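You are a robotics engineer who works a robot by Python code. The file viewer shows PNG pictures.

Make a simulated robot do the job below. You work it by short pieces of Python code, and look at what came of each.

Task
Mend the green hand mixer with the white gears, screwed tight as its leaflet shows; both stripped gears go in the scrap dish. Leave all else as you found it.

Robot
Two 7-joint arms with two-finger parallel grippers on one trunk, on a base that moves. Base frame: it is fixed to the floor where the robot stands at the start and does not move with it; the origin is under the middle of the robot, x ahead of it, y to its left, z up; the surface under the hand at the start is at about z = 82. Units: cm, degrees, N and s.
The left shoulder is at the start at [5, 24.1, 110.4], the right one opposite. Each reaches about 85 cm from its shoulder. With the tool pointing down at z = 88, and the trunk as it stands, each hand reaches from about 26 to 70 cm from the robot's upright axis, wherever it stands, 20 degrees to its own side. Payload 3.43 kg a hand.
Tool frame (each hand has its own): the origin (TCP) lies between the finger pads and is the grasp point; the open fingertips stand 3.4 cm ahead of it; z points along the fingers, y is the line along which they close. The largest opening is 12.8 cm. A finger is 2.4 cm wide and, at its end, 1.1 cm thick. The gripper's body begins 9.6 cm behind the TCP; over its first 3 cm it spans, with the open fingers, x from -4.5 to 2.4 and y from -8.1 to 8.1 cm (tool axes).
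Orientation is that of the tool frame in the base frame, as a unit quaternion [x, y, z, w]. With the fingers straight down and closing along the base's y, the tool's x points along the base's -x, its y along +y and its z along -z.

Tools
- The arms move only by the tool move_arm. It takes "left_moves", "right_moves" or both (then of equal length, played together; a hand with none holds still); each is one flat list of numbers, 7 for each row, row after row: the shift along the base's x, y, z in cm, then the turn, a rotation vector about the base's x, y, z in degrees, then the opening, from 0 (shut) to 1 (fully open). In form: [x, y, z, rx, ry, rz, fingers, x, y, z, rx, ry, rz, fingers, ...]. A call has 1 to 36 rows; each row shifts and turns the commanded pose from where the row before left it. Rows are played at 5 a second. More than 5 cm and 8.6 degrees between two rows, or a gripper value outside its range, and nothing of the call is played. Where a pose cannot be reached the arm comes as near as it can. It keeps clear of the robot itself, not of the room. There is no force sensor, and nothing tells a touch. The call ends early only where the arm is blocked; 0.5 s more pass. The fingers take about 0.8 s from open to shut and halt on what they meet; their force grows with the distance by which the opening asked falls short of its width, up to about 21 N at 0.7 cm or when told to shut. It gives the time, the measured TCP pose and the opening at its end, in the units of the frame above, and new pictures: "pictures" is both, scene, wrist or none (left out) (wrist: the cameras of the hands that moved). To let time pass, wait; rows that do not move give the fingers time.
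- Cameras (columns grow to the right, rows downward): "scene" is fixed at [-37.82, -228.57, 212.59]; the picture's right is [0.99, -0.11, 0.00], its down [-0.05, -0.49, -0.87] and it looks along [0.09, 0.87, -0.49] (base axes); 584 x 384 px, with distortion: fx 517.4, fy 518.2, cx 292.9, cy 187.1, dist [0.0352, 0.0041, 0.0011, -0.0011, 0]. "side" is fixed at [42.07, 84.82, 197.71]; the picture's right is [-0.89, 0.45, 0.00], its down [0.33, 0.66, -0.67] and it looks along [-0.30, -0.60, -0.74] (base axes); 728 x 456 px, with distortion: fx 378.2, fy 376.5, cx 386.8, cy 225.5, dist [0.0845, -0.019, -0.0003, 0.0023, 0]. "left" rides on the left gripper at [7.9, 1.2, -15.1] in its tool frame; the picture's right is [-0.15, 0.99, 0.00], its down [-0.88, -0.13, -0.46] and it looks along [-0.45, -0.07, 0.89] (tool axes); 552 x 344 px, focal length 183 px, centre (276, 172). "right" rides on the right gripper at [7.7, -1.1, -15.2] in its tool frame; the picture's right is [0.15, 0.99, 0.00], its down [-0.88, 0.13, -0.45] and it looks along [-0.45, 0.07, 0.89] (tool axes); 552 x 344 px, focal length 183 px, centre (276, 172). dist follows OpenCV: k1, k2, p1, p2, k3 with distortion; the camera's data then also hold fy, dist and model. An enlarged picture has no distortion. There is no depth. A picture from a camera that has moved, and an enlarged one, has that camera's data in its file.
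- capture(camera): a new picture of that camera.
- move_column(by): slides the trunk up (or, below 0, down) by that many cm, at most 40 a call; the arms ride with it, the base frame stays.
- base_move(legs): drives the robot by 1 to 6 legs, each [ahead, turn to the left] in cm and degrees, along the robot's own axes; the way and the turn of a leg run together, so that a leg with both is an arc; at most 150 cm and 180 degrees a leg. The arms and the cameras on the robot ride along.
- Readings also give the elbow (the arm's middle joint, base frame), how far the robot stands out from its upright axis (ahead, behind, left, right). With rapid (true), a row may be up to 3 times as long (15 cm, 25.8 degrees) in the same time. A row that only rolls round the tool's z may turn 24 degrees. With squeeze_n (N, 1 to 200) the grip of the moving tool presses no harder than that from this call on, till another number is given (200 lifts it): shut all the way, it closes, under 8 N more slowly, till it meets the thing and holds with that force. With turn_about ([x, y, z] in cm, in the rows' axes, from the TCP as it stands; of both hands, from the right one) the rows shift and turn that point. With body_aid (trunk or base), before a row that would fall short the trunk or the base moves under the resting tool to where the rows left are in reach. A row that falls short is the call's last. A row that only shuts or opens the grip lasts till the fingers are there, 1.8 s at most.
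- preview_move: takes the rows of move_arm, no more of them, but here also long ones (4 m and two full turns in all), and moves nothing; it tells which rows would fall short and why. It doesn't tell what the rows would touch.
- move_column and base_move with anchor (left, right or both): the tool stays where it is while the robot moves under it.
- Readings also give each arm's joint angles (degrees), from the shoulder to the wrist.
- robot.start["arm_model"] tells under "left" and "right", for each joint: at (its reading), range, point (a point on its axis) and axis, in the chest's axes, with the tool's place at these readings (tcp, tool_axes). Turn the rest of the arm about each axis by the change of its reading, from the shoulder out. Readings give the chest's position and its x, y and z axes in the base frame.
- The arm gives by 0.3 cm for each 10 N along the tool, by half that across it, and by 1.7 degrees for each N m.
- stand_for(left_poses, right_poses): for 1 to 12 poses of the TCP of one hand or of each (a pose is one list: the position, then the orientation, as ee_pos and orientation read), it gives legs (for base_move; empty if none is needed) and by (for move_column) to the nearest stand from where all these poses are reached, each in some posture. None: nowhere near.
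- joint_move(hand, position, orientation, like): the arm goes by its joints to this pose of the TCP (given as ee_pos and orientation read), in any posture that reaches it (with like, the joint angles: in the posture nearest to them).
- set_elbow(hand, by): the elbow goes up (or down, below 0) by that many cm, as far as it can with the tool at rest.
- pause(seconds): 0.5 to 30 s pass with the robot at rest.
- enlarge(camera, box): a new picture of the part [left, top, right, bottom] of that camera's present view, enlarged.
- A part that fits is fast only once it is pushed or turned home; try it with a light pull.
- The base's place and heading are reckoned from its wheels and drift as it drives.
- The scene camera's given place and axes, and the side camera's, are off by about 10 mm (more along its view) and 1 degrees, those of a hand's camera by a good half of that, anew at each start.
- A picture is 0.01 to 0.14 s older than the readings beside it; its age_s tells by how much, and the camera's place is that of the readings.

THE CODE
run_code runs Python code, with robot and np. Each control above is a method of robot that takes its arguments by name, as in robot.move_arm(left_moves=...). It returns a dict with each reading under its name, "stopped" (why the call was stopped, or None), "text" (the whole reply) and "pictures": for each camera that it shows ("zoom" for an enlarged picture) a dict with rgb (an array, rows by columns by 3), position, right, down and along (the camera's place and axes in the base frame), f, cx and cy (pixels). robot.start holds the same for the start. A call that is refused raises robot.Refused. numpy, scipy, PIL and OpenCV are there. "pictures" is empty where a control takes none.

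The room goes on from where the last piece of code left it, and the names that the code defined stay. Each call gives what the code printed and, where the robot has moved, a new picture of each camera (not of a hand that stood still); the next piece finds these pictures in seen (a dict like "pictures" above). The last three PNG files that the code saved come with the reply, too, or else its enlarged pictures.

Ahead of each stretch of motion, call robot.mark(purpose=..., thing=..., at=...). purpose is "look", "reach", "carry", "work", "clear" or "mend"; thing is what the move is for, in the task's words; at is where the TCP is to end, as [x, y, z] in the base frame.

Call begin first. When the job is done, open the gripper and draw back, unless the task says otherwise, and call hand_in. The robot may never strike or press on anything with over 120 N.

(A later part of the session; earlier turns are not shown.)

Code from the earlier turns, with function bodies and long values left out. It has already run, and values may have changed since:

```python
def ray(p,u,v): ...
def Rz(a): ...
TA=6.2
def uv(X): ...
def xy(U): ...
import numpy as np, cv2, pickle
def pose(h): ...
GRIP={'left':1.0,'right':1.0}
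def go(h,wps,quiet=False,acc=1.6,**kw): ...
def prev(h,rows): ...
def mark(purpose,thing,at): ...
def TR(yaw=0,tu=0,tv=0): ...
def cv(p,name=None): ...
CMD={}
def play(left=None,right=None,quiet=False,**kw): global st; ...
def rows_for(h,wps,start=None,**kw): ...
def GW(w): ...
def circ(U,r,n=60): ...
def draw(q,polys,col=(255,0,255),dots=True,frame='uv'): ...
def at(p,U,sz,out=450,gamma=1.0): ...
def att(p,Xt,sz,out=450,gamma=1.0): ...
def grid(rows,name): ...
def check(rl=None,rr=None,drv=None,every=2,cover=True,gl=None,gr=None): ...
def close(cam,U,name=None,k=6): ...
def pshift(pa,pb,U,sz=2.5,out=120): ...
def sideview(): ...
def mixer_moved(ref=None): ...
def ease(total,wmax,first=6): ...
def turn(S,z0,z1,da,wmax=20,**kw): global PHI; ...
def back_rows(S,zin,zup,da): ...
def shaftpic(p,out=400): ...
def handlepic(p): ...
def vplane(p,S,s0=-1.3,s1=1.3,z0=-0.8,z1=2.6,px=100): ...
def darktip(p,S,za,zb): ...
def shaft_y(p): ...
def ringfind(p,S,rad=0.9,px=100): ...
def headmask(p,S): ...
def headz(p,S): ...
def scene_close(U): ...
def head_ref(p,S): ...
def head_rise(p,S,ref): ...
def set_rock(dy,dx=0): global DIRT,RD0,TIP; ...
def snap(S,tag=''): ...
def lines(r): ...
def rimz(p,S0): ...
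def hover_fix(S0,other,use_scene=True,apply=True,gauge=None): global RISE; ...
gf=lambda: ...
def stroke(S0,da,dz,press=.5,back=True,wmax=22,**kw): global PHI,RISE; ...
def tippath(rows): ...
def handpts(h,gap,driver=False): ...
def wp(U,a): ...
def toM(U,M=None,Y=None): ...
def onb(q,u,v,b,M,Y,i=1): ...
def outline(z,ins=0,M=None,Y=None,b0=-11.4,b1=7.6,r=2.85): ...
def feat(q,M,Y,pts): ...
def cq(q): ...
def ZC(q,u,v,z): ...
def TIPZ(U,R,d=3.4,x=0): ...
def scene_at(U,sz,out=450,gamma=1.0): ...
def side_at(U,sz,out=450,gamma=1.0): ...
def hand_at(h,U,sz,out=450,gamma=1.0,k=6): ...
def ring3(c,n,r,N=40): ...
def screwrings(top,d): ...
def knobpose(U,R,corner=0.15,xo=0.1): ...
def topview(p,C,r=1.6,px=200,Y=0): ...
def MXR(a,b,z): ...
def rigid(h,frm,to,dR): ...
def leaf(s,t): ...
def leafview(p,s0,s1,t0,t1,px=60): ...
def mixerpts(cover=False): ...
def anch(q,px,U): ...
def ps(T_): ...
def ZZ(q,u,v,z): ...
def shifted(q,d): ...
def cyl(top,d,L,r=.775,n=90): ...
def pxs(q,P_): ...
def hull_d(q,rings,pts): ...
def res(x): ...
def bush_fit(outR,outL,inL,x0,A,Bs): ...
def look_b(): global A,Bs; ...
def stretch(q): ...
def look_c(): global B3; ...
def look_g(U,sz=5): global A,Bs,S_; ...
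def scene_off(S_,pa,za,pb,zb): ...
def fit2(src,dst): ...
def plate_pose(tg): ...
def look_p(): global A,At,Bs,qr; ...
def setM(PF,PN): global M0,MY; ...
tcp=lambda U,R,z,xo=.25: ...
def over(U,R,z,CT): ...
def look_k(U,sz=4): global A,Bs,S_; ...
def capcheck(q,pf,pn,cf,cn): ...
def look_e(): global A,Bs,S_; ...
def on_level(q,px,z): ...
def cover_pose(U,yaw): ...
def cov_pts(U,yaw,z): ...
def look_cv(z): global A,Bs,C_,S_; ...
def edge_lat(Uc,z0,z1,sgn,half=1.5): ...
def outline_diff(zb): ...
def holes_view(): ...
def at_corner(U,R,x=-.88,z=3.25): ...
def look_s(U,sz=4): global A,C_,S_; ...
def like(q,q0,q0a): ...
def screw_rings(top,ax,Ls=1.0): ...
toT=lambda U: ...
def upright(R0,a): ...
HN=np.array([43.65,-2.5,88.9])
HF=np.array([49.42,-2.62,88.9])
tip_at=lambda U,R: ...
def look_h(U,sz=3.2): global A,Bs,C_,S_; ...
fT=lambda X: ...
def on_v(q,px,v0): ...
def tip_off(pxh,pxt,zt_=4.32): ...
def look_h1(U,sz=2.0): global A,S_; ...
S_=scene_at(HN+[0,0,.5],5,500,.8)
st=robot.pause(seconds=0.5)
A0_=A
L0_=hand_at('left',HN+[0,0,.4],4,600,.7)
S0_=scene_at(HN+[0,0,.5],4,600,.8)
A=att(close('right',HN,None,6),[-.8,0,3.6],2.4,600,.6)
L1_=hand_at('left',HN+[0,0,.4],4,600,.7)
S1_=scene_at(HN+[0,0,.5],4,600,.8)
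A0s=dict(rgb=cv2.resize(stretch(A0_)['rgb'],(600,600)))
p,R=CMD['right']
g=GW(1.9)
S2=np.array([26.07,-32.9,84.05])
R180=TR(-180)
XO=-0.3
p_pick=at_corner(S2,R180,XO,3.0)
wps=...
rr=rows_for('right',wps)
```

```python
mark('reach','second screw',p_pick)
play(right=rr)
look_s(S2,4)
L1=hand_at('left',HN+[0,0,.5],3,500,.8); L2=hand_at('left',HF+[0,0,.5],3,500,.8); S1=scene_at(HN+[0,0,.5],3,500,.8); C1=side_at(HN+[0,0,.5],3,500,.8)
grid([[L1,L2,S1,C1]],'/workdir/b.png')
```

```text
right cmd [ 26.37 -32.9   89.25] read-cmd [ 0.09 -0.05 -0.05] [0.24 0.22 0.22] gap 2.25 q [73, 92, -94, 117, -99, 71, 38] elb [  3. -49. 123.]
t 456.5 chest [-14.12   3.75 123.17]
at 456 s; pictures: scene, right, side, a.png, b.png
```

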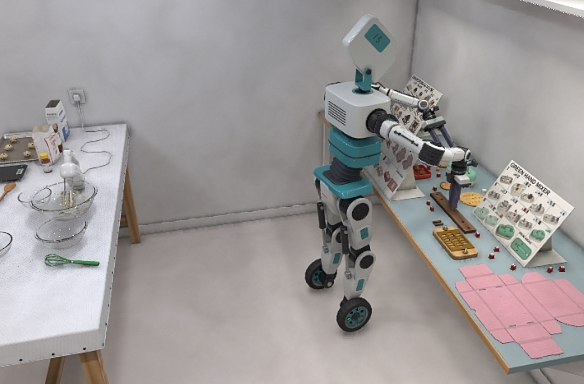

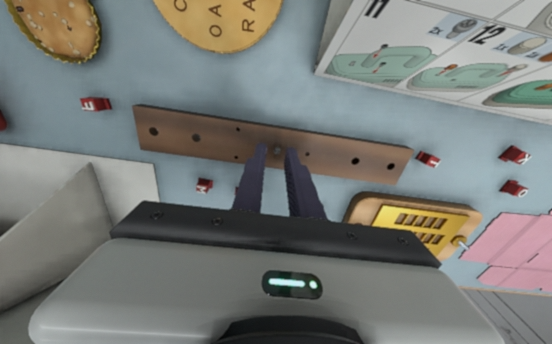

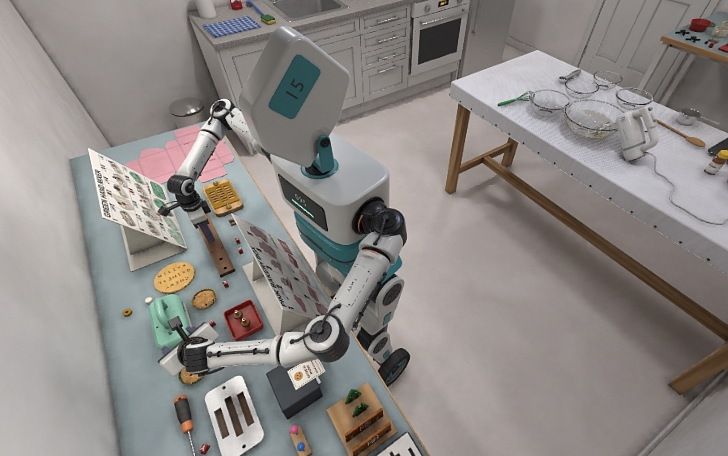

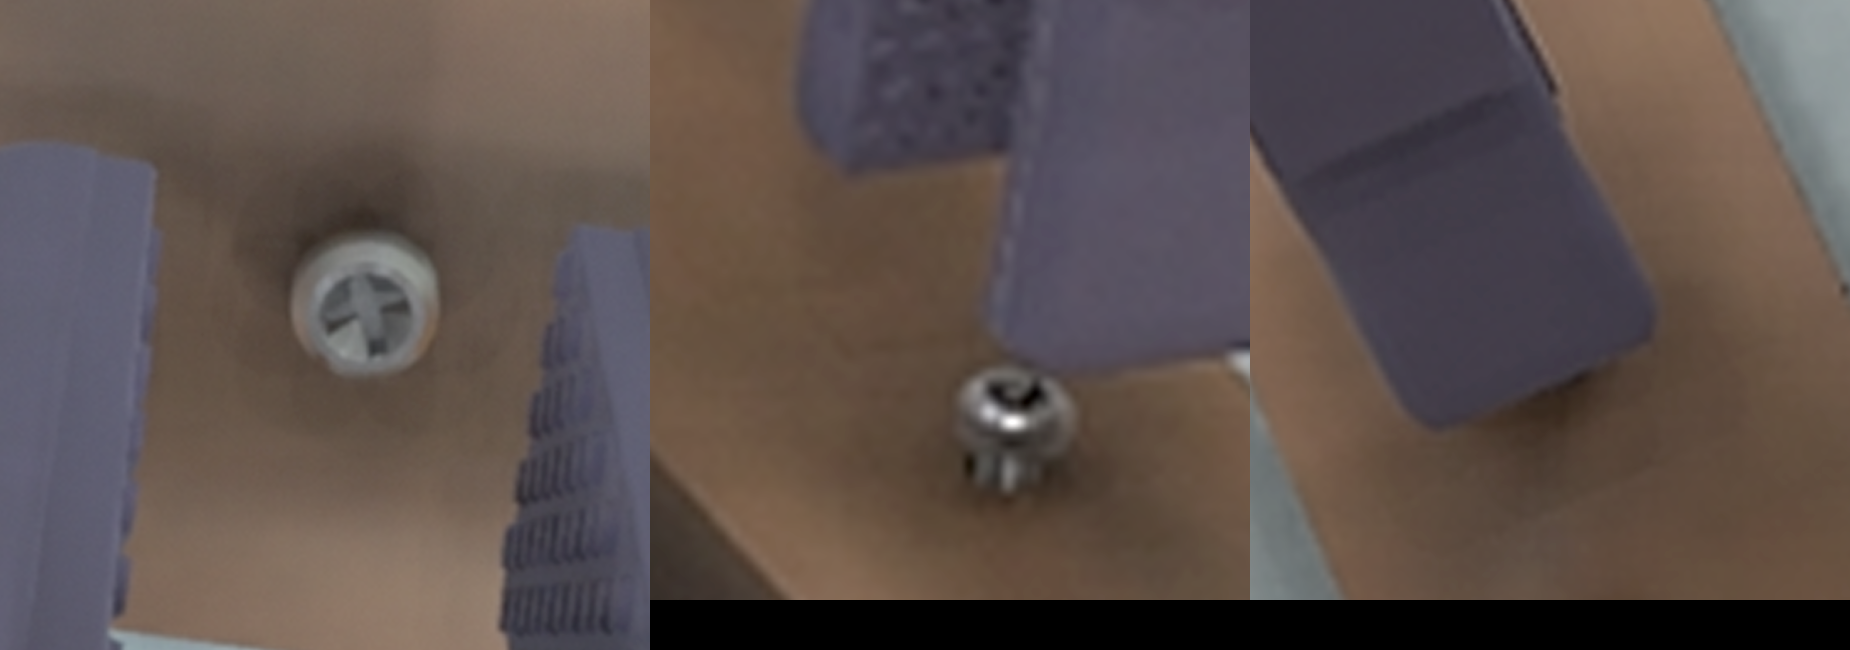

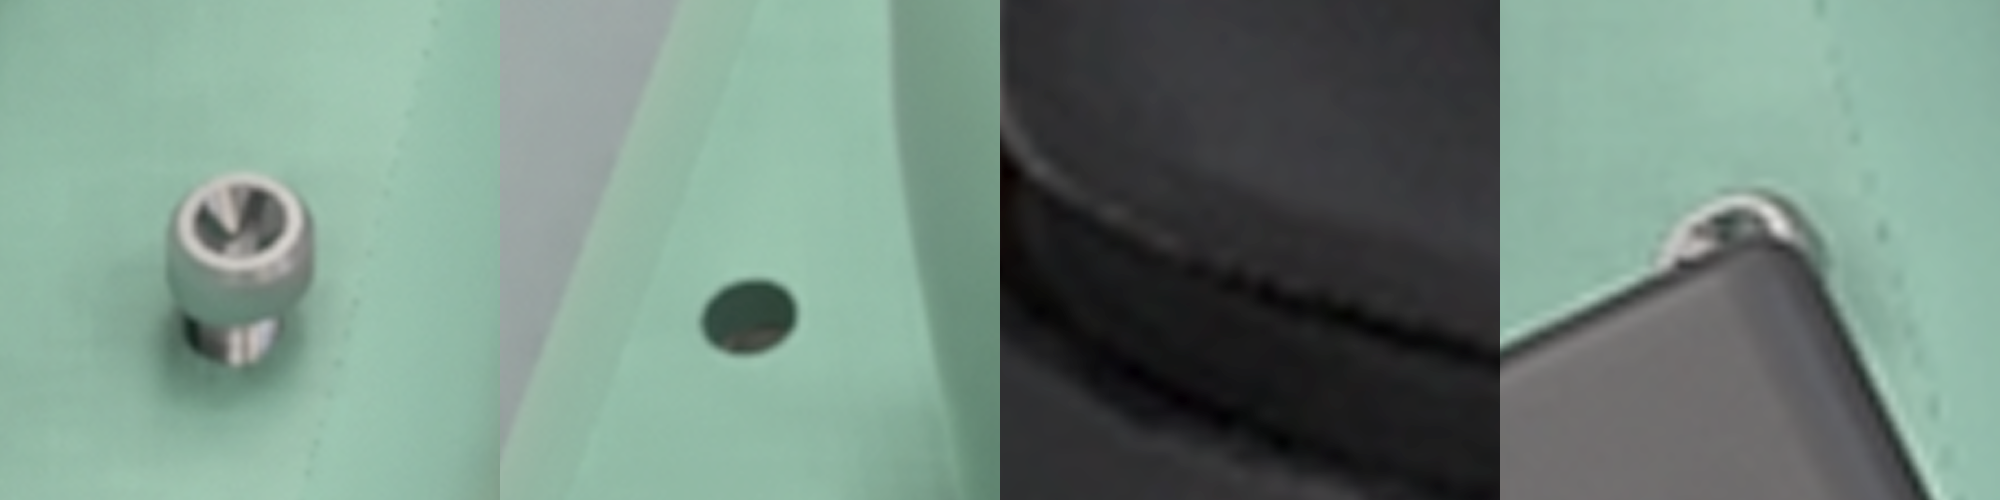

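```python
for z in (83.95,84.05,84.15): print(z,ZZ(A,365,315,z))
print('scene',ZZ(S_,1018-650,392,84.05))
print('head width px 148 ->', np.linalg.norm(ZZ(A,291,303,83.85)-ZZ(A,440,303,83.85)))
print('near hole',ZZ(L1,232,325,88.85),'far hole',ZZ(L2,249,316,88.85))
for z in (89.55,89.65,89.75,89.85): print(z,ZZ(L1,240,220,z))
```

```text
83.95 [ 26.13 -33.14  83.95]
84.05 [ 26.17 -33.13  84.05]
84.15 [ 26.21 -33.13  84.15]
scene [ 26.39 -33.63  84.05]
head width px 148 -> 0.9231199164703766
near hole [43.74 -2.4  88.85] far hole [49.52 -2.61 88.85]
89.55 [43.73 -2.58 89.55]
89.65 [43.71 -2.49 89.65]
89.75 [43.69 -2.4  89.75]
89.85 [43.67 -2.31 89.85]
at 456 s; pictures: none, as the robot has not moved
```

```python
S2=np.array([26.17,-33.13,84.05]); p_pick=xy([26.47,-33.13,87.12])
mark('reach','second screw',p_pick)
go('right',[dict(p=p_pick+[0,0,1.0],v=1.2),dict(p=p_pick,v=.6)])
look_s(S2,3)
```

```text
right cmd [ 26.47 -33.13  87.12] read-cmd [ 0.06  0.08 -0.16] [0.24 0.1  0.45] gap 2.25 q [71, 91, -96, 115, -101, 67, 38] elb [  4. -49. 122.]
t 457.6 chest [-14.11   3.75 123.17]
at 458 s; pictures: scene, right, side, a.png
```

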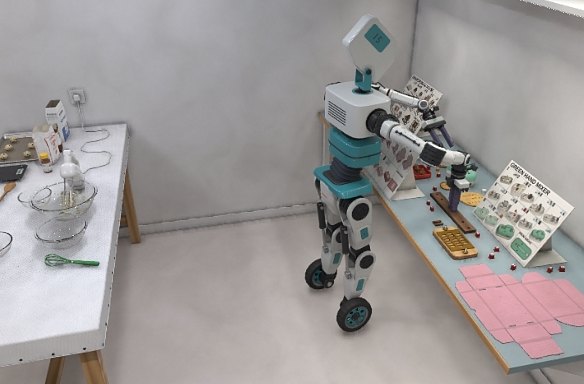

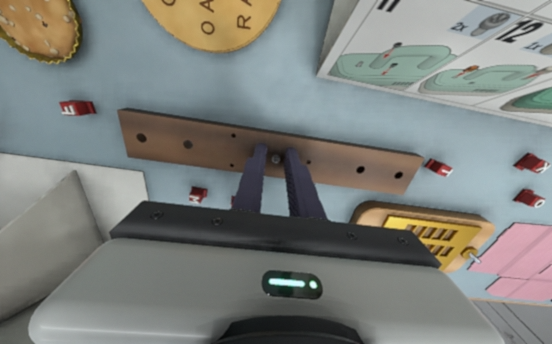

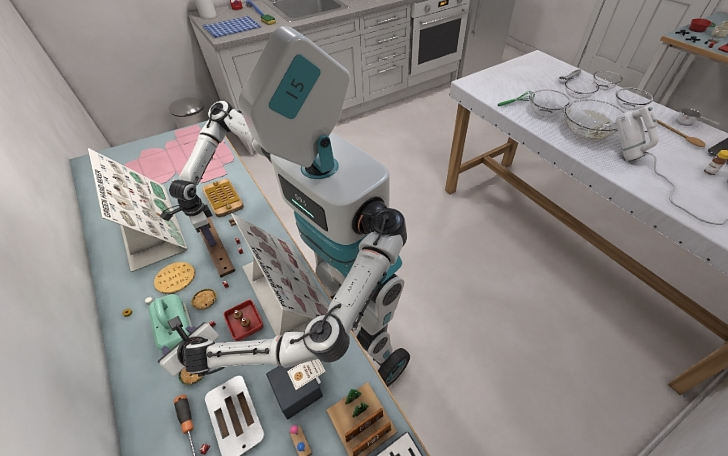

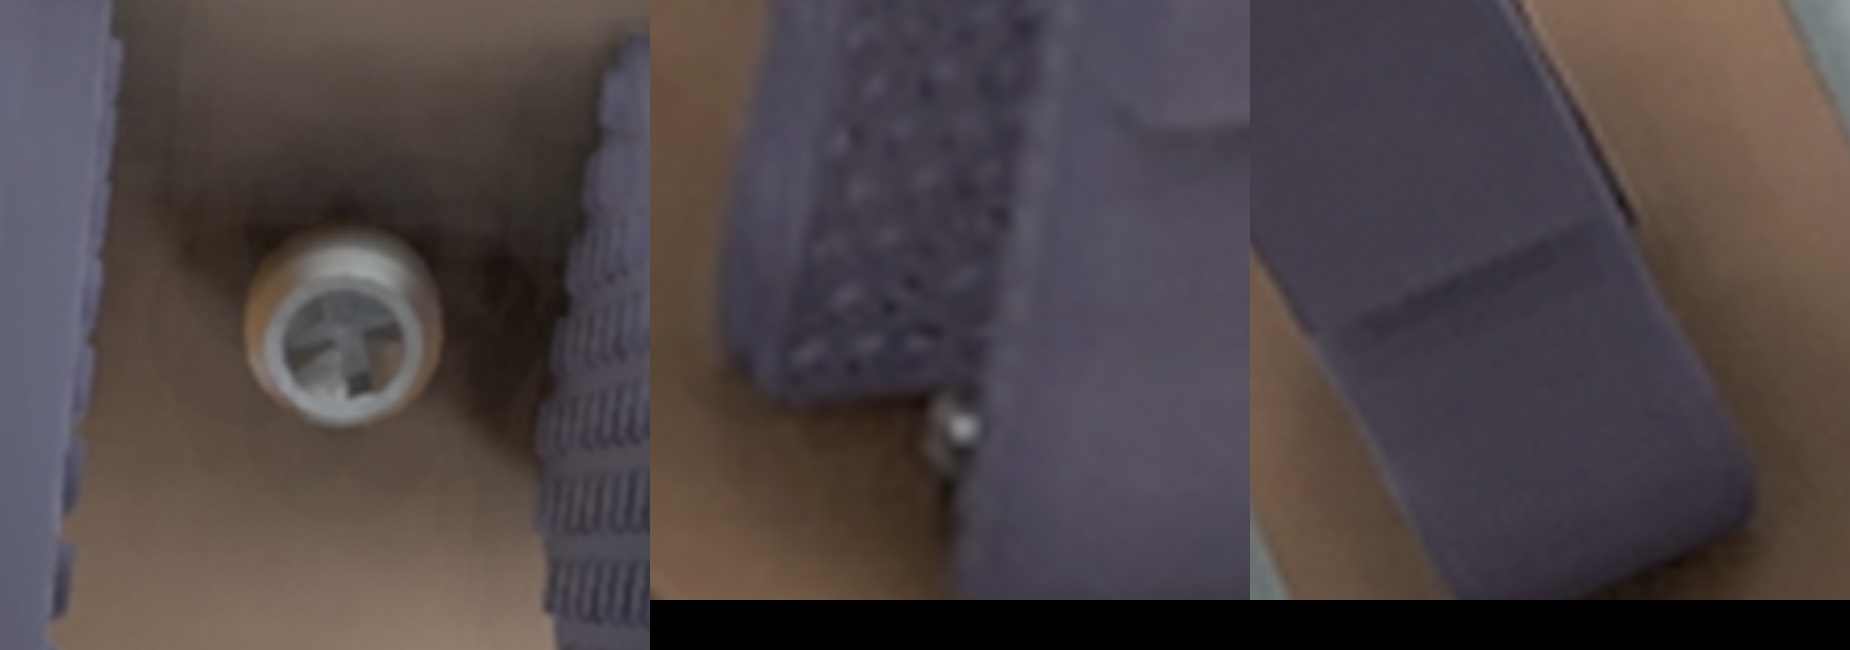

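```python
Aq=dict(A); 
pT,RT_=CMD['right']
def intoolpx(A,px,zt):
    pT,RT_=A['cmd'] if 'cmd' in A else CMD['right']; o,d=ray(cv(A),*px); s=(zt-(o-pT)@RT_[:,2])/(d@RT_[:,2]); return RT_.T@(o+s*d-pT)
print('ring',intoolpx(A,(343,348),2.91),'head',intoolpx(A,(344,322),3.11))
def drawt(A,pts,col=(255,0,255)):
    pT,RT_=CMD['right']; return draw(A,[[uv(pT+RT_@np.array(x,float)) for x in Pn] for Pn in pts],col)
g=st['right_finger_gap']/2
grid([[drawt(A,[[(x,s*g,z) for x in np.linspace(-1.2,1.2,25)] for s in (-1,1) for z in (3.0,3.4)]+[circ((-.3,0,2.91),.36)])]],'/workdir/a.png')
```

```text
ring [-0.33  0.09  2.91] head [-0.29  0.09  3.11]
at 458 s; pictures: a.png
```

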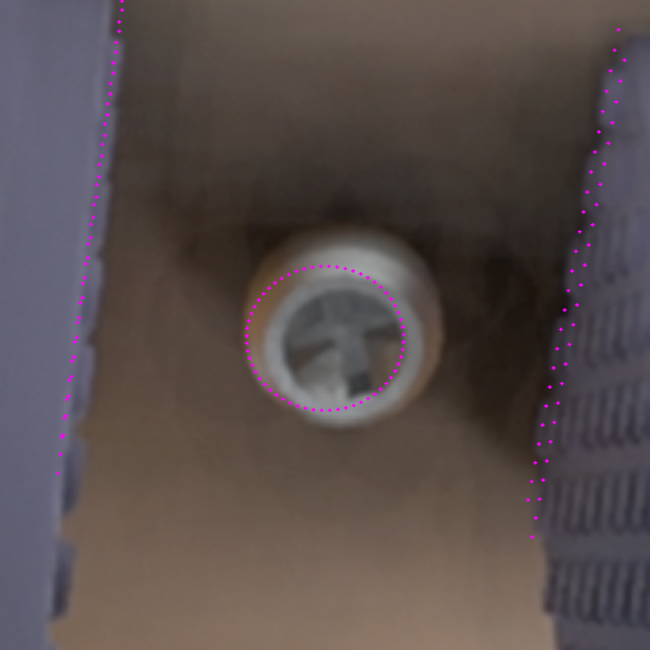

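```python
d=Rz(TA)@np.array([0,-.11,.2])
play(right=[np.r_[d,0,0,0,GRIP['right']],np.r_[np.zeros(6),GRIP['right']]])
A=at(cq(close('right',S2,None,6)),S2,3,650,.8)
zt=pose('right')[0][2]-84.05
grid([[drawt(A,[[(x,s*g,z) for x in np.linspace(-1.2,1.2,25)] for s in (-1,1) for z in (3.0,3.4)]+[circ((-.3,0,zt),.36)])]],'/workdir/a.png')
```

```text
right cmd [ 26.47 -33.24  87.32] read-cmd [-0.02 -0.   -0.01] [0.24 0.1  0.34] gap 2.25 q [71, 91, -96, 115, -100, 68, 38] elb [  4. -49. 123.]
t 458.2 chest [-14.11   3.75 123.17]
at 458 s; pictures: scene, side, a.png
```

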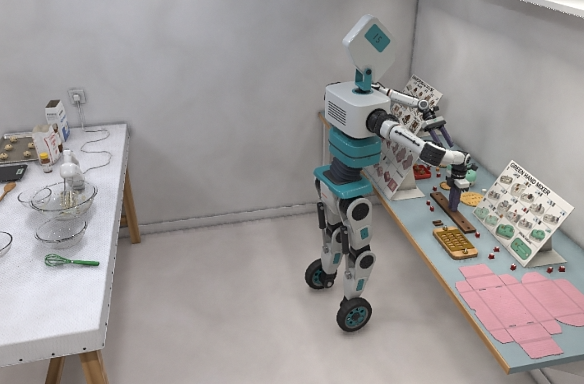

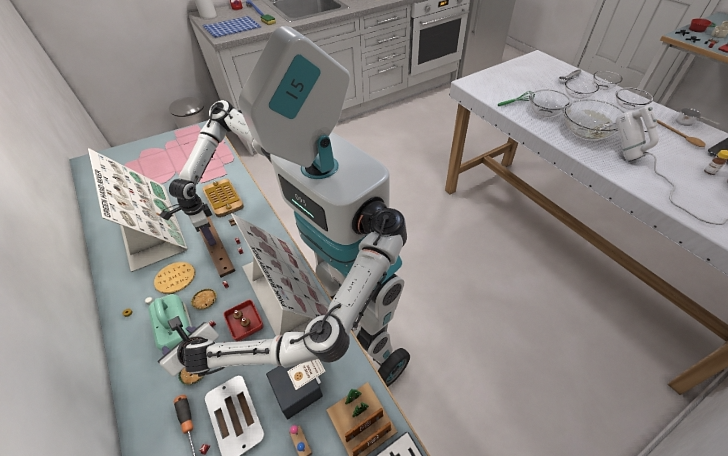

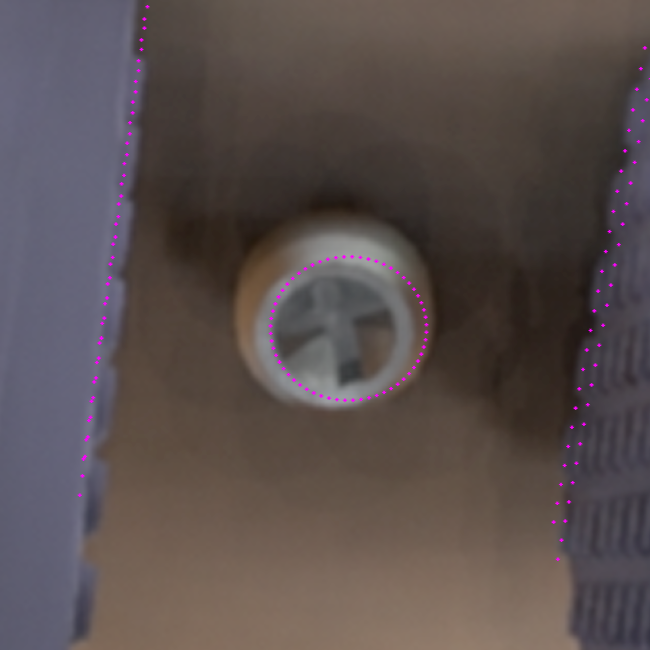

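```python
d=Rz(TA)@np.array([0,.05,-.18]); G_=GRIP['right']
play(right=[np.r_[d,0,0,0,G_],np.r_[np.zeros(6),G_],np.r_[np.zeros(6),G_],np.r_[np.zeros(6),0]],squeeze_n=10)
A=at(cq(close('right',S2,None,6)),S2,3,650,.8); g=st['right_finger_gap']/2
zt=pose('right')[0][2]-84.05; print(zt)
grid([[drawt(A,[[(x,s*g,z) for x in np.linspace(-1.2,1.2,25)] for s in (-1,1) for z in (3.0,3.4)]+[circ((-.3,0,zt),.36)]),scene_at(S2,4,600,.8)]],'/workdir/a.png')
```

```text
right cmd [ 26.47 -33.19  87.14] read-cmd [ 0.13  0.1  -0.12] [ 0.11 -0.01 -0.01] gap 0.8 q [71, 91, -96, 115, -100, 68, 38] elb [  4. -49. 122.]
t 460.4 chest [-14.11   3.75 123.17] 
2.969999999999999
at 460 s; pictures: scene, right, side, a.png
```

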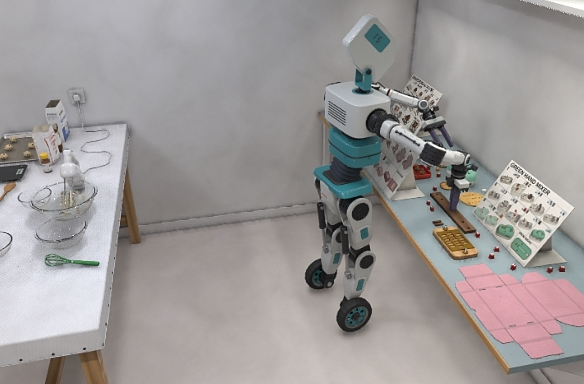

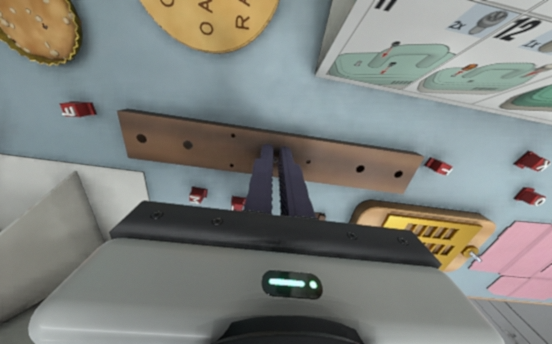

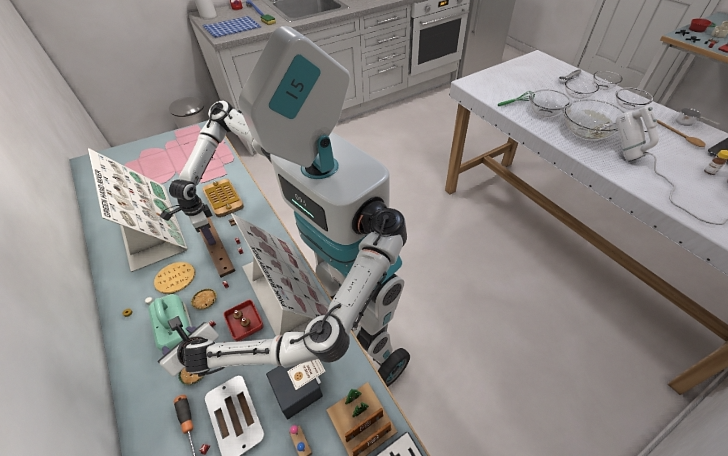

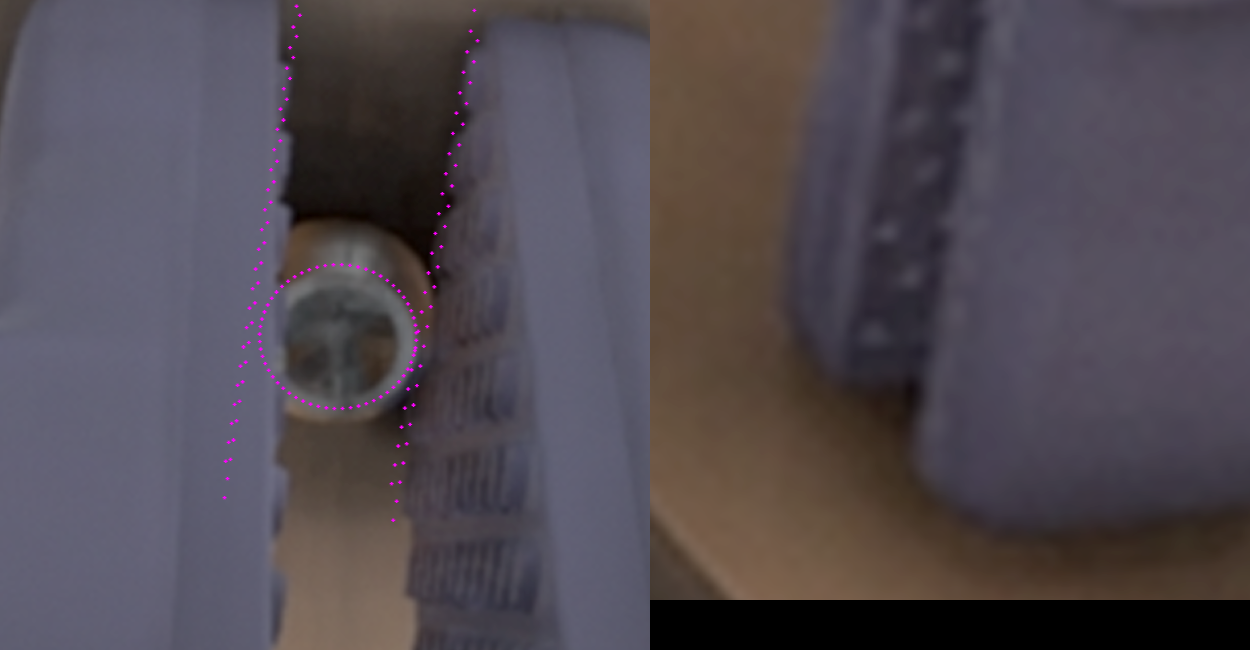

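```python
STIP=np.array([-.35,0,4.22]); HF=np.array([49.45,-2.6,88.85]); HN=np.array([43.68,-2.42,88.85])
p0=CMD['right'][0]; ph=tip_at(HF+[0,0,1.0],R180); print(uv(ph))
wps=[dict(p=p0+[0,0,1.2],v=.8,b=.5),dict(p=p0+[0,0,6]+Rz(TA)@[1,3,0],v=4),dict(p=xy([40,-15,101.5])),dict(p=ph+[0,0,7.2]),dict(p=ph,v=2.0)]
rr=rows_for('right',wps); print(len(rr)); q=check(None,rr,every=2); prev('right',rr)
```

```text
[49.8  -2.6  94.07]
17
0 L [43. 11. 96.] R [ 26. -33.  88.] L-R 35.4 leaflets 10.3 8.4 mixer 5.6 19.9 q7 123 38
2 L [43. 11. 96.] R [ 27. -31.  91.] L-R 33.8 leaflets 10.3 9.6 mixer 5.6 20.1 q7 123 41
4 L [43. 11. 96.] R [ 31. -26.  95.] L-R 28.9 leaflets 10.3 11.3 mixer 5.6 14.8 q7 123 48
6 L [43. 11. 96.] R [ 36. -20.  99.] L-R 24.3 leaflets 10.3 13.9 mixer 5.6 9.5 q7 123 52
8 L [43. 11. 96.] R [ 40. -15. 101.] L-R 20.0 leaflets 10.3 15.5 mixer 5.6 6.9 q7 123 53
10 L [43. 11. 96.] R [ 45.  -8. 101.] L-R 14.2 leaflets 10.3 12.6 mixer 5.6 3.3 q7 123 51
12 L [43. 11. 96.] R [ 49.  -3. 101.] L-R 11.0 leaflets 10.3 10.3 mixer 5.6 2.8 q7 123 45
14 L [43. 11. 96.] R [50. -3. 97.] L-R 9.8 leaflets 10.3 9.1 mixer 5.6 1.1 q7 123 44
16 L [43. 11. 96.] R [50. -3. 94.] L-R 9.5 leaflets 10.3 8.1 mixer 5.6 1.1 q7 123 43
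every row is in reach
at 460 s; pictures: scene, side
```

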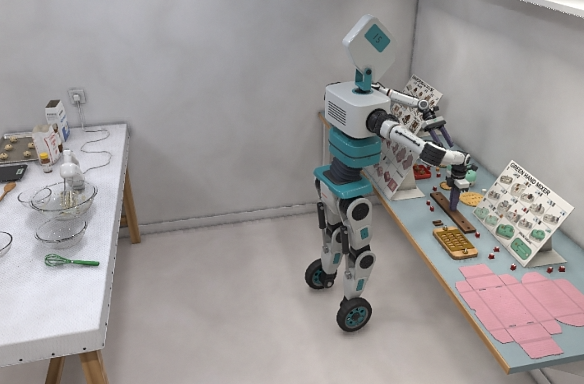

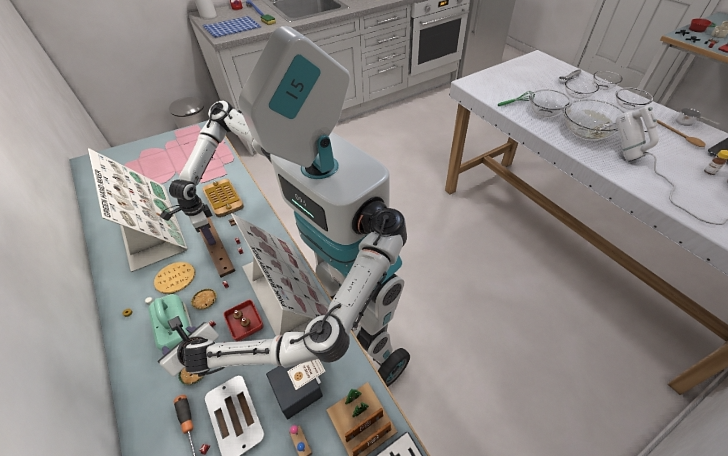

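```python
wps=[dict(p=p0+[0,0,1.3],v=.7,b=.4),dict(p=p0+[0,0,6]+Rz(TA)@[1,3,0],v=4),dict(p=xy([40.5,-15,101.5])),dict(p=ph+[0,0,7.4]+Rz(TA)@[.7,0,0],b=2.2),dict(p=ph,v=1.8)]
rr=rows_for('right',wps)
mark('carry','second screw',ph+[0,0,-1.3])
play(right=rr)
look_h(HF)
```

```text
right cmd [49.8  -2.6  94.07] read-cmd [ 0.12 -0.18  0.01] [ 0.    0.   -0.01] gap 0.8 q [84, 21, -89, 51, -93, 86, 42] elb [ 27. -22. 120.]
t 464.4 chest [-14.11   3.75 123.14]
at 464 s; pictures: scene, right, side, a.png
```

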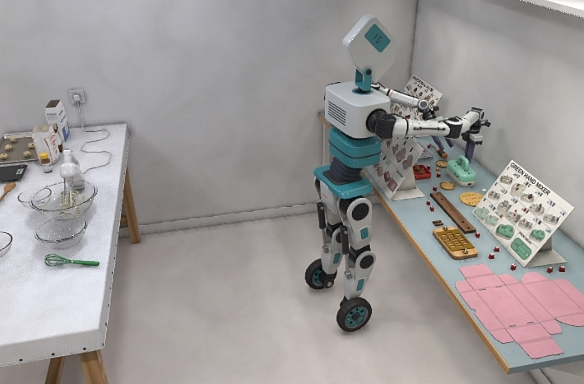

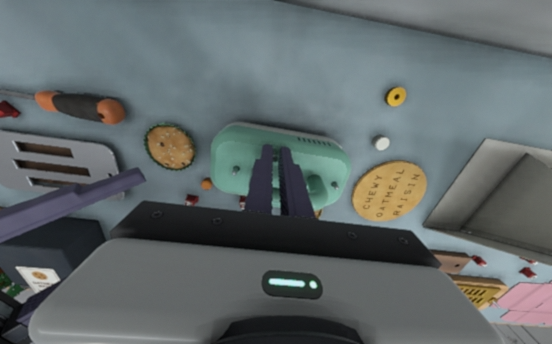

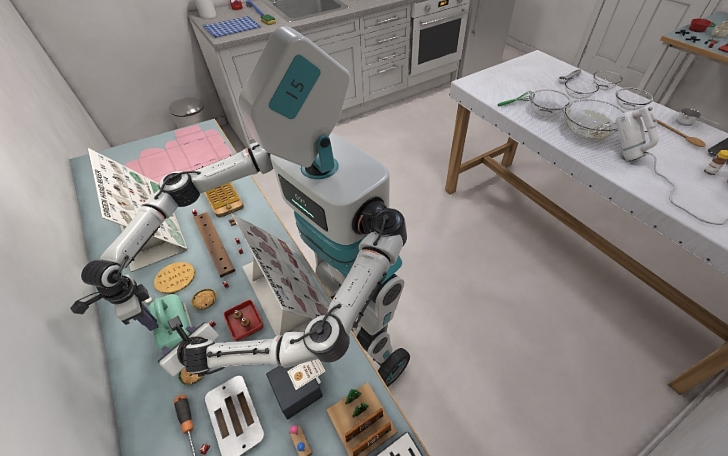

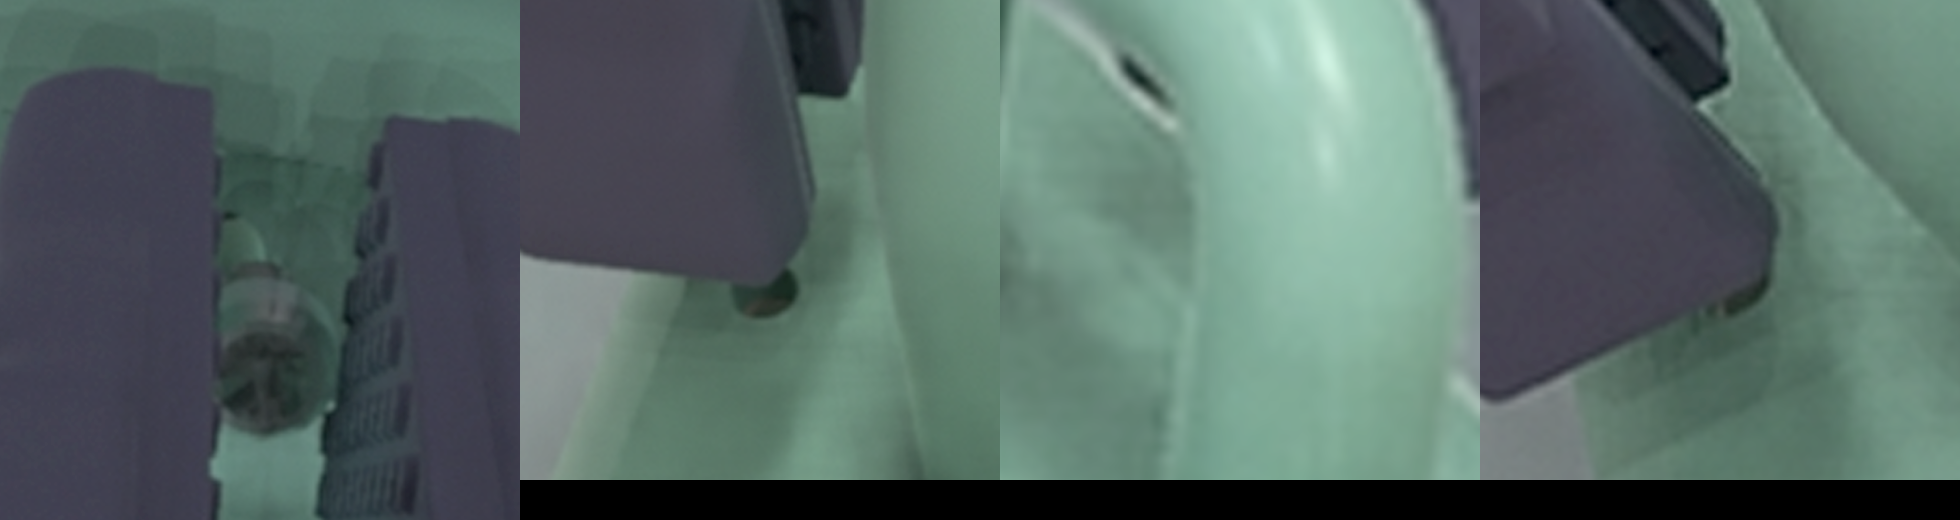

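```python
def avgclose(cam,U,n=4,k=6):
    ms=[close(cam,U,None,k) for _ in range(n)]; m=dict(ms[0]); 
    if all(x['rgb'].shape==m['rgb'].shape for x in ms): m['rgb']=np.mean([x['rgb'].astype(float) for x in ms],0).astype(np.uint8)
    return m
A=at(cq(avgclose('right',HF)),HF+[0,0,.4],2.0,900,.6)
Bs=at(cq(close('left',HF,None,6)),HF+[0,0,.6],4,900,.7)
grid([[stretch(A),Bs]],'/workdir/a.png')
```

```text
at 464 s; pictures: a.png
```

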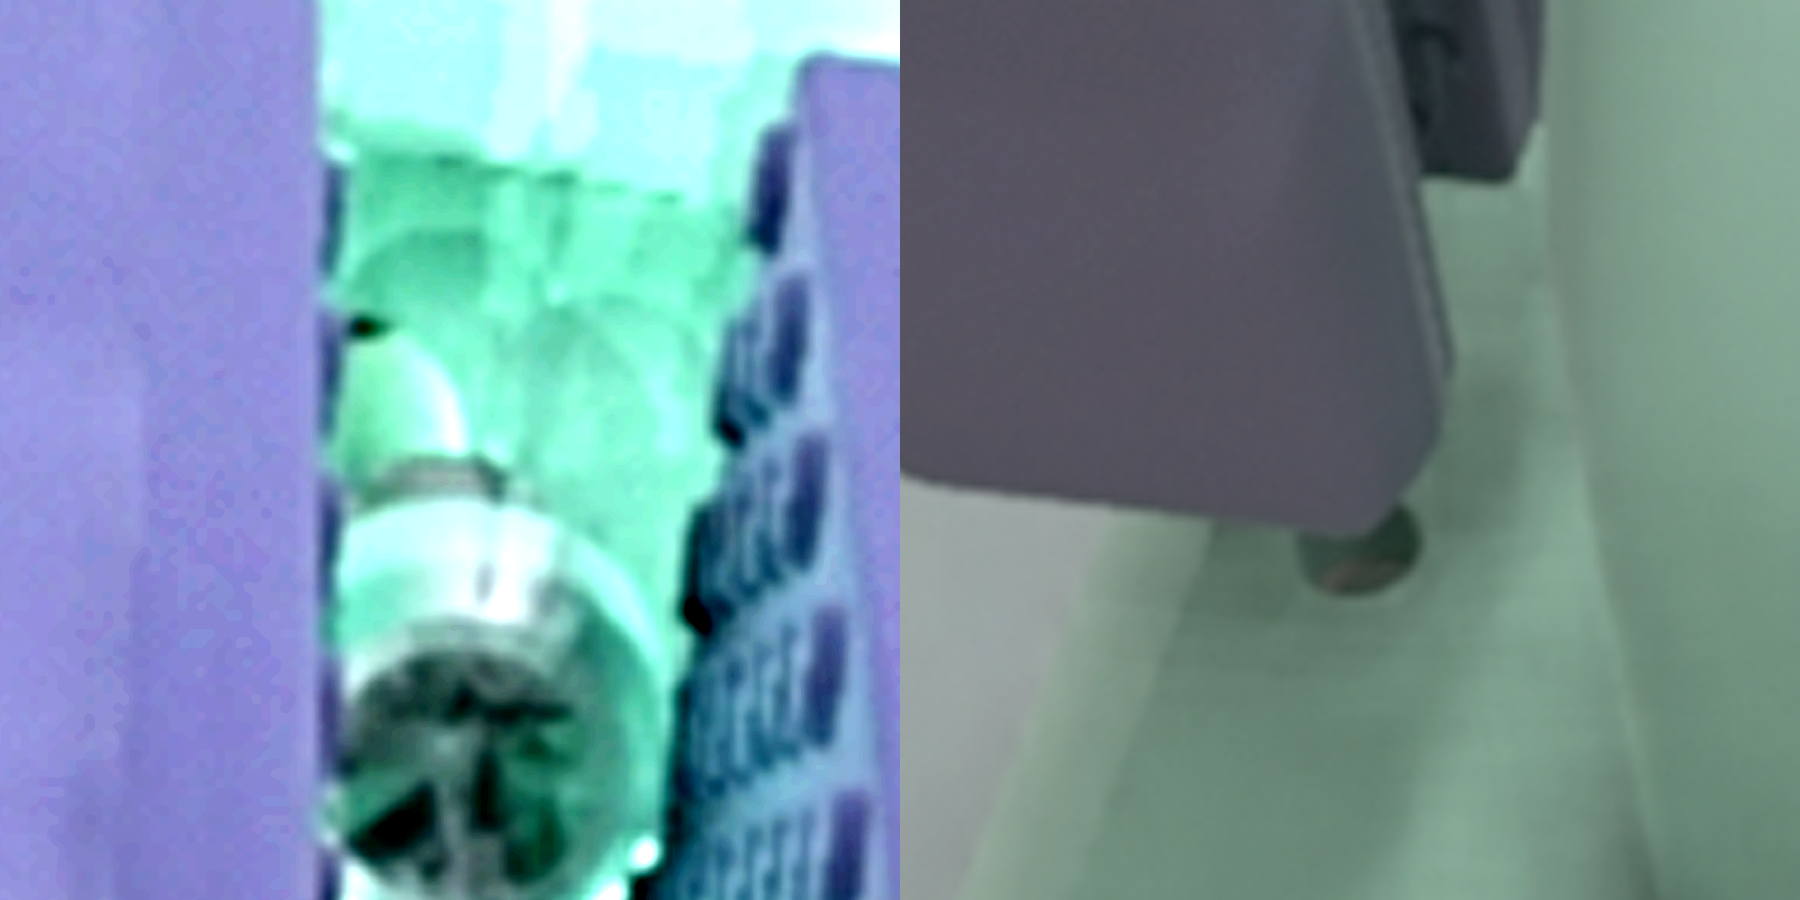

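```python
d=tip_off((338,447),(435,551),4.22)
print('ring',intoolpx(A,(457,770),2.97),'tip',intoolpx(A,(435,551),4.22))
pT,RT_=CMD['right']; h=ZZ(A,338,447,88.85-(pose('right')[0][2]-pT[2]))
t=intoolpx(A,(435,551),4.22); r_=intoolpx(A,(457,770),2.97)
q_=draw(stretch(A),[circ(h,.3)],(255,0,0)); q_=drawt(q_,[circ(t,.225),circ(r_,.36)])
grid([[q_]],'/workdir/a.png')
```

```text
hole [49.26 -2.38 88.84] tip [49.45 -2.56 89.85] d [-0.19  0.19 -1.01]
ring [-0.32 -0.    2.97] tip [-0.35 -0.04  4.22]
at 464 s; pictures: a.png
```

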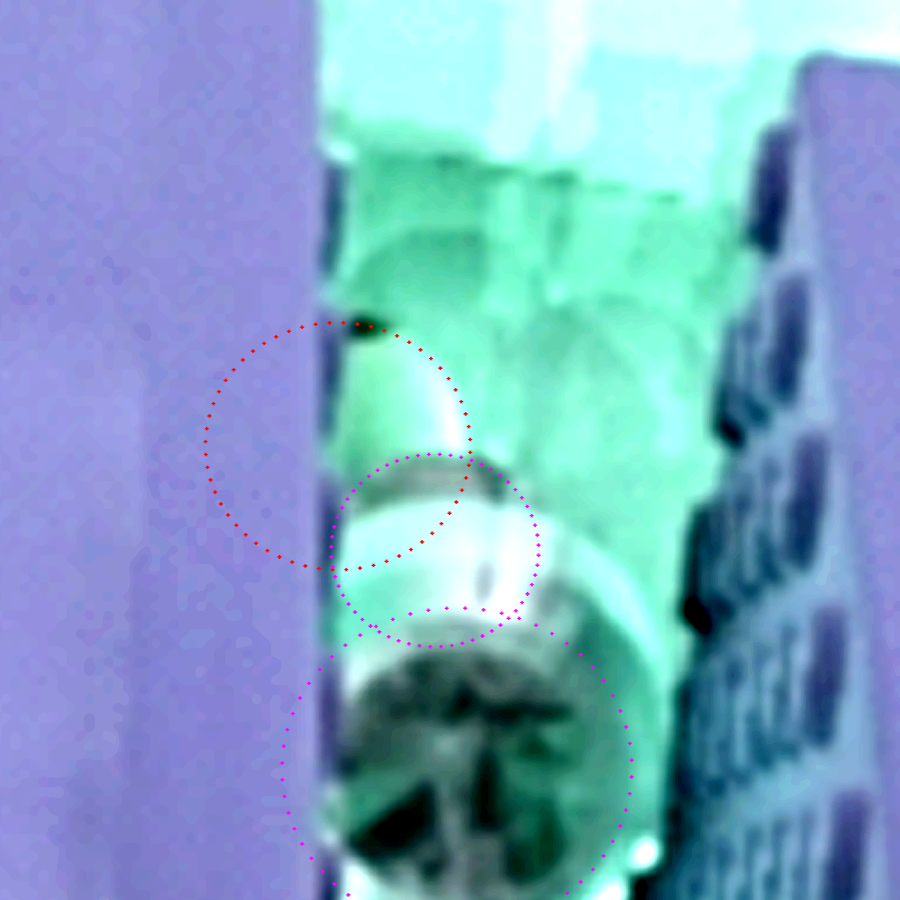

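```python
dd=Rz(TA)@np.array([-.16,.15,-.8])
play(right=[np.r_[dd*[.8,.8,.5],0,0,0,0],np.r_[dd*[.2,.2,.5],0,0,0,0],np.zeros(7)])
A=at(cq(avgclose('right',HF)),HF+[0,0,.4],2.0,900,.6)
Bs=at(cq(close('left',HF,None,6)),HF+[0,0,.6],4,900,.7)
grid([[stretch(A),Bs]],'/workdir/a.png')
```

```text
right cmd [49.64 -2.45 93.27] read-cmd [ 0.13 -0.02  0.03] [ 0.11 -0.01 -0.01] gap 0.8 q [83, 21, -89, 51, -94, 85, 43] elb [ 27. -21. 120.]
t 465.1 chest [-14.11   3.75 123.14]
at 465 s; pictures: scene, right, side, a.png
```

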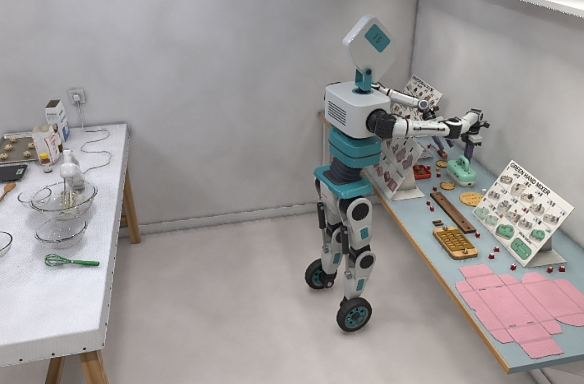

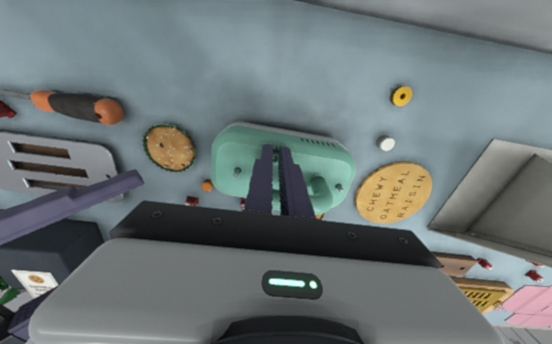

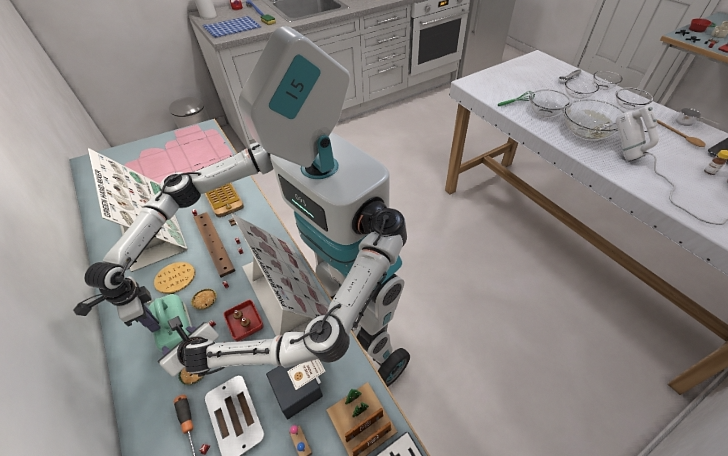

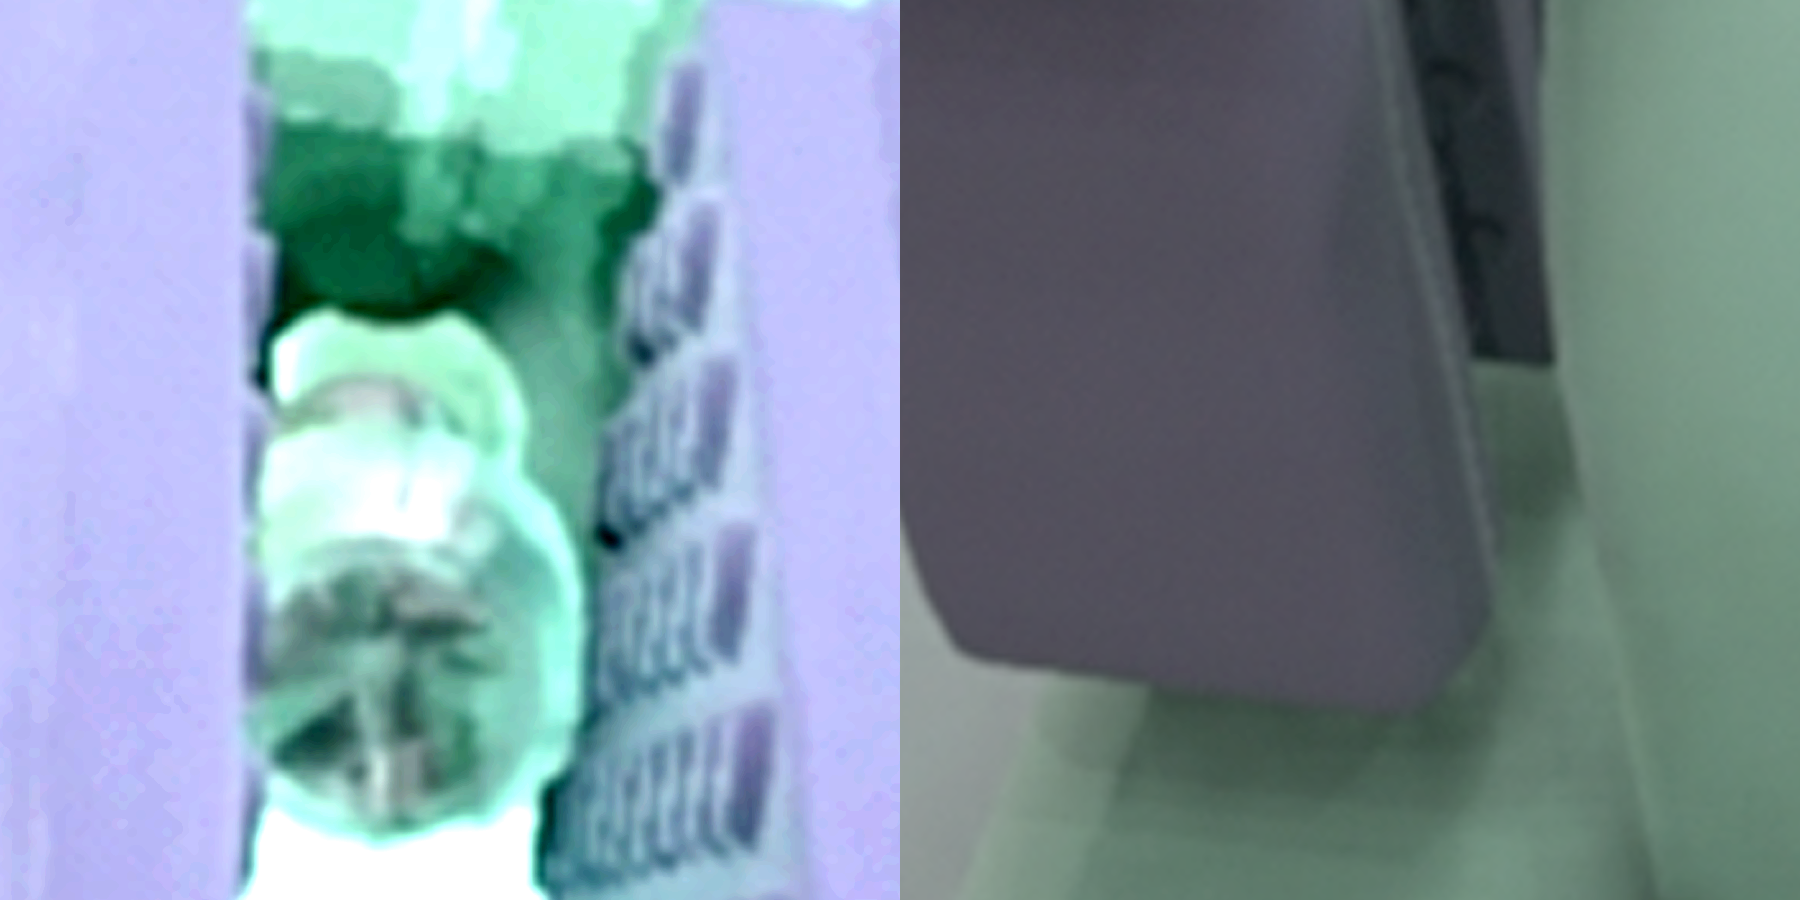

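```python
d=tip_off((393,421),(359,471),4.22)
pT,RT_=CMD['right']; h=ZZ(A,393,421,88.85-(pose('right')[0][2]-pT[2]))
t=intoolpx(A,(359,471),4.22); print(t)
q_=draw(stretch(A),[circ(h,.3)],(255,0,0)); q_=drawt(q_,[circ(t,.225)])
grid([[q_]],'/workdir/a.png')
```

```text
hole [49.33 -2.49 88.82] tip [49.29 -2.42 89.05] d [ 0.04 -0.07 -0.23]
[-0.35 -0.03  4.22]
at 465 s; pictures: a.png
```

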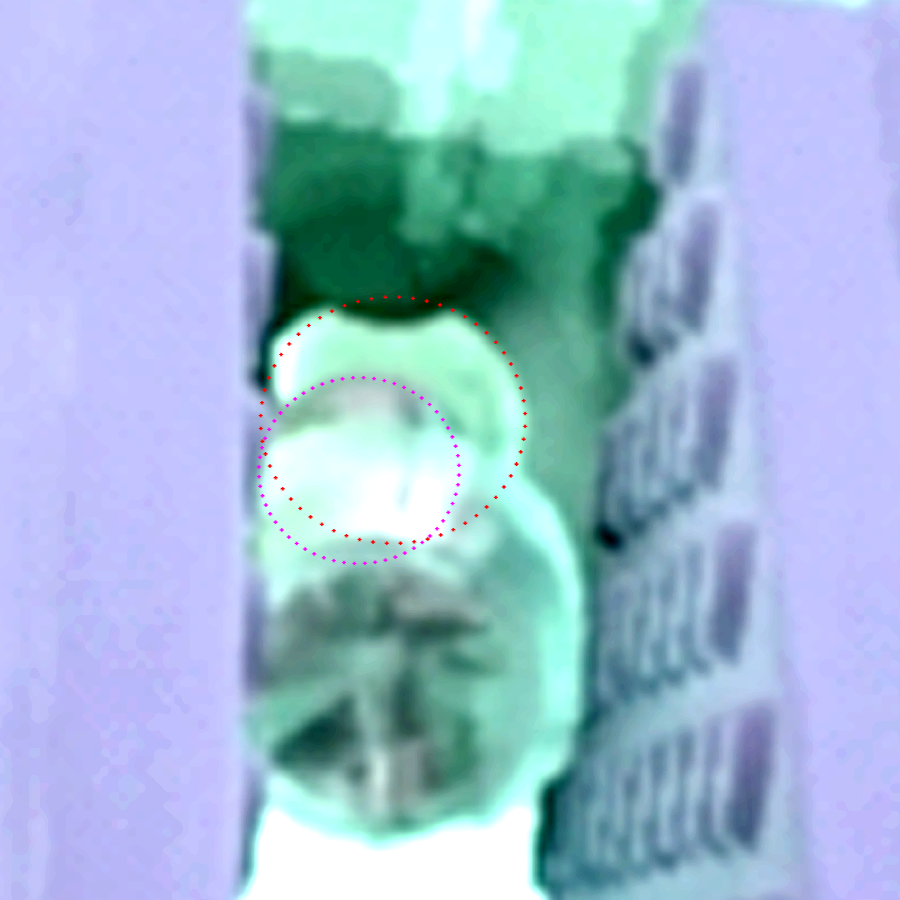

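```python
dd=Rz(TA)@np.array([.03,-.04,0])
play(right=[np.r_[dd+[0,0,-.1],0,0,0,0],[0,0,-.16,0,0,0,0],[0,0,-.16,0,0,0,0],np.zeros(7)])
A=at(cq(avgclose('right',HF)),HF+[0,0,.4],2.0,900,.6)
Bs=at(cq(close('left',HF,None,6)),HF+[0,0,.6],4,900,.7)
grid([[stretch(A),Bs]],'/workdir/a.png')
```

```text
right cmd [49.67 -2.49 92.85] read-cmd [ 0.18  0.02 -0.1 ] [ 0.    0.   -0.13] gap 0.81 q [83, 21, -90, 51, -94, 84, 43] elb [ 27. -21. 120.]
t 466.0 chest [-14.1    3.75 123.14]
at 466 s; pictures: scene, right, side, a.png
```

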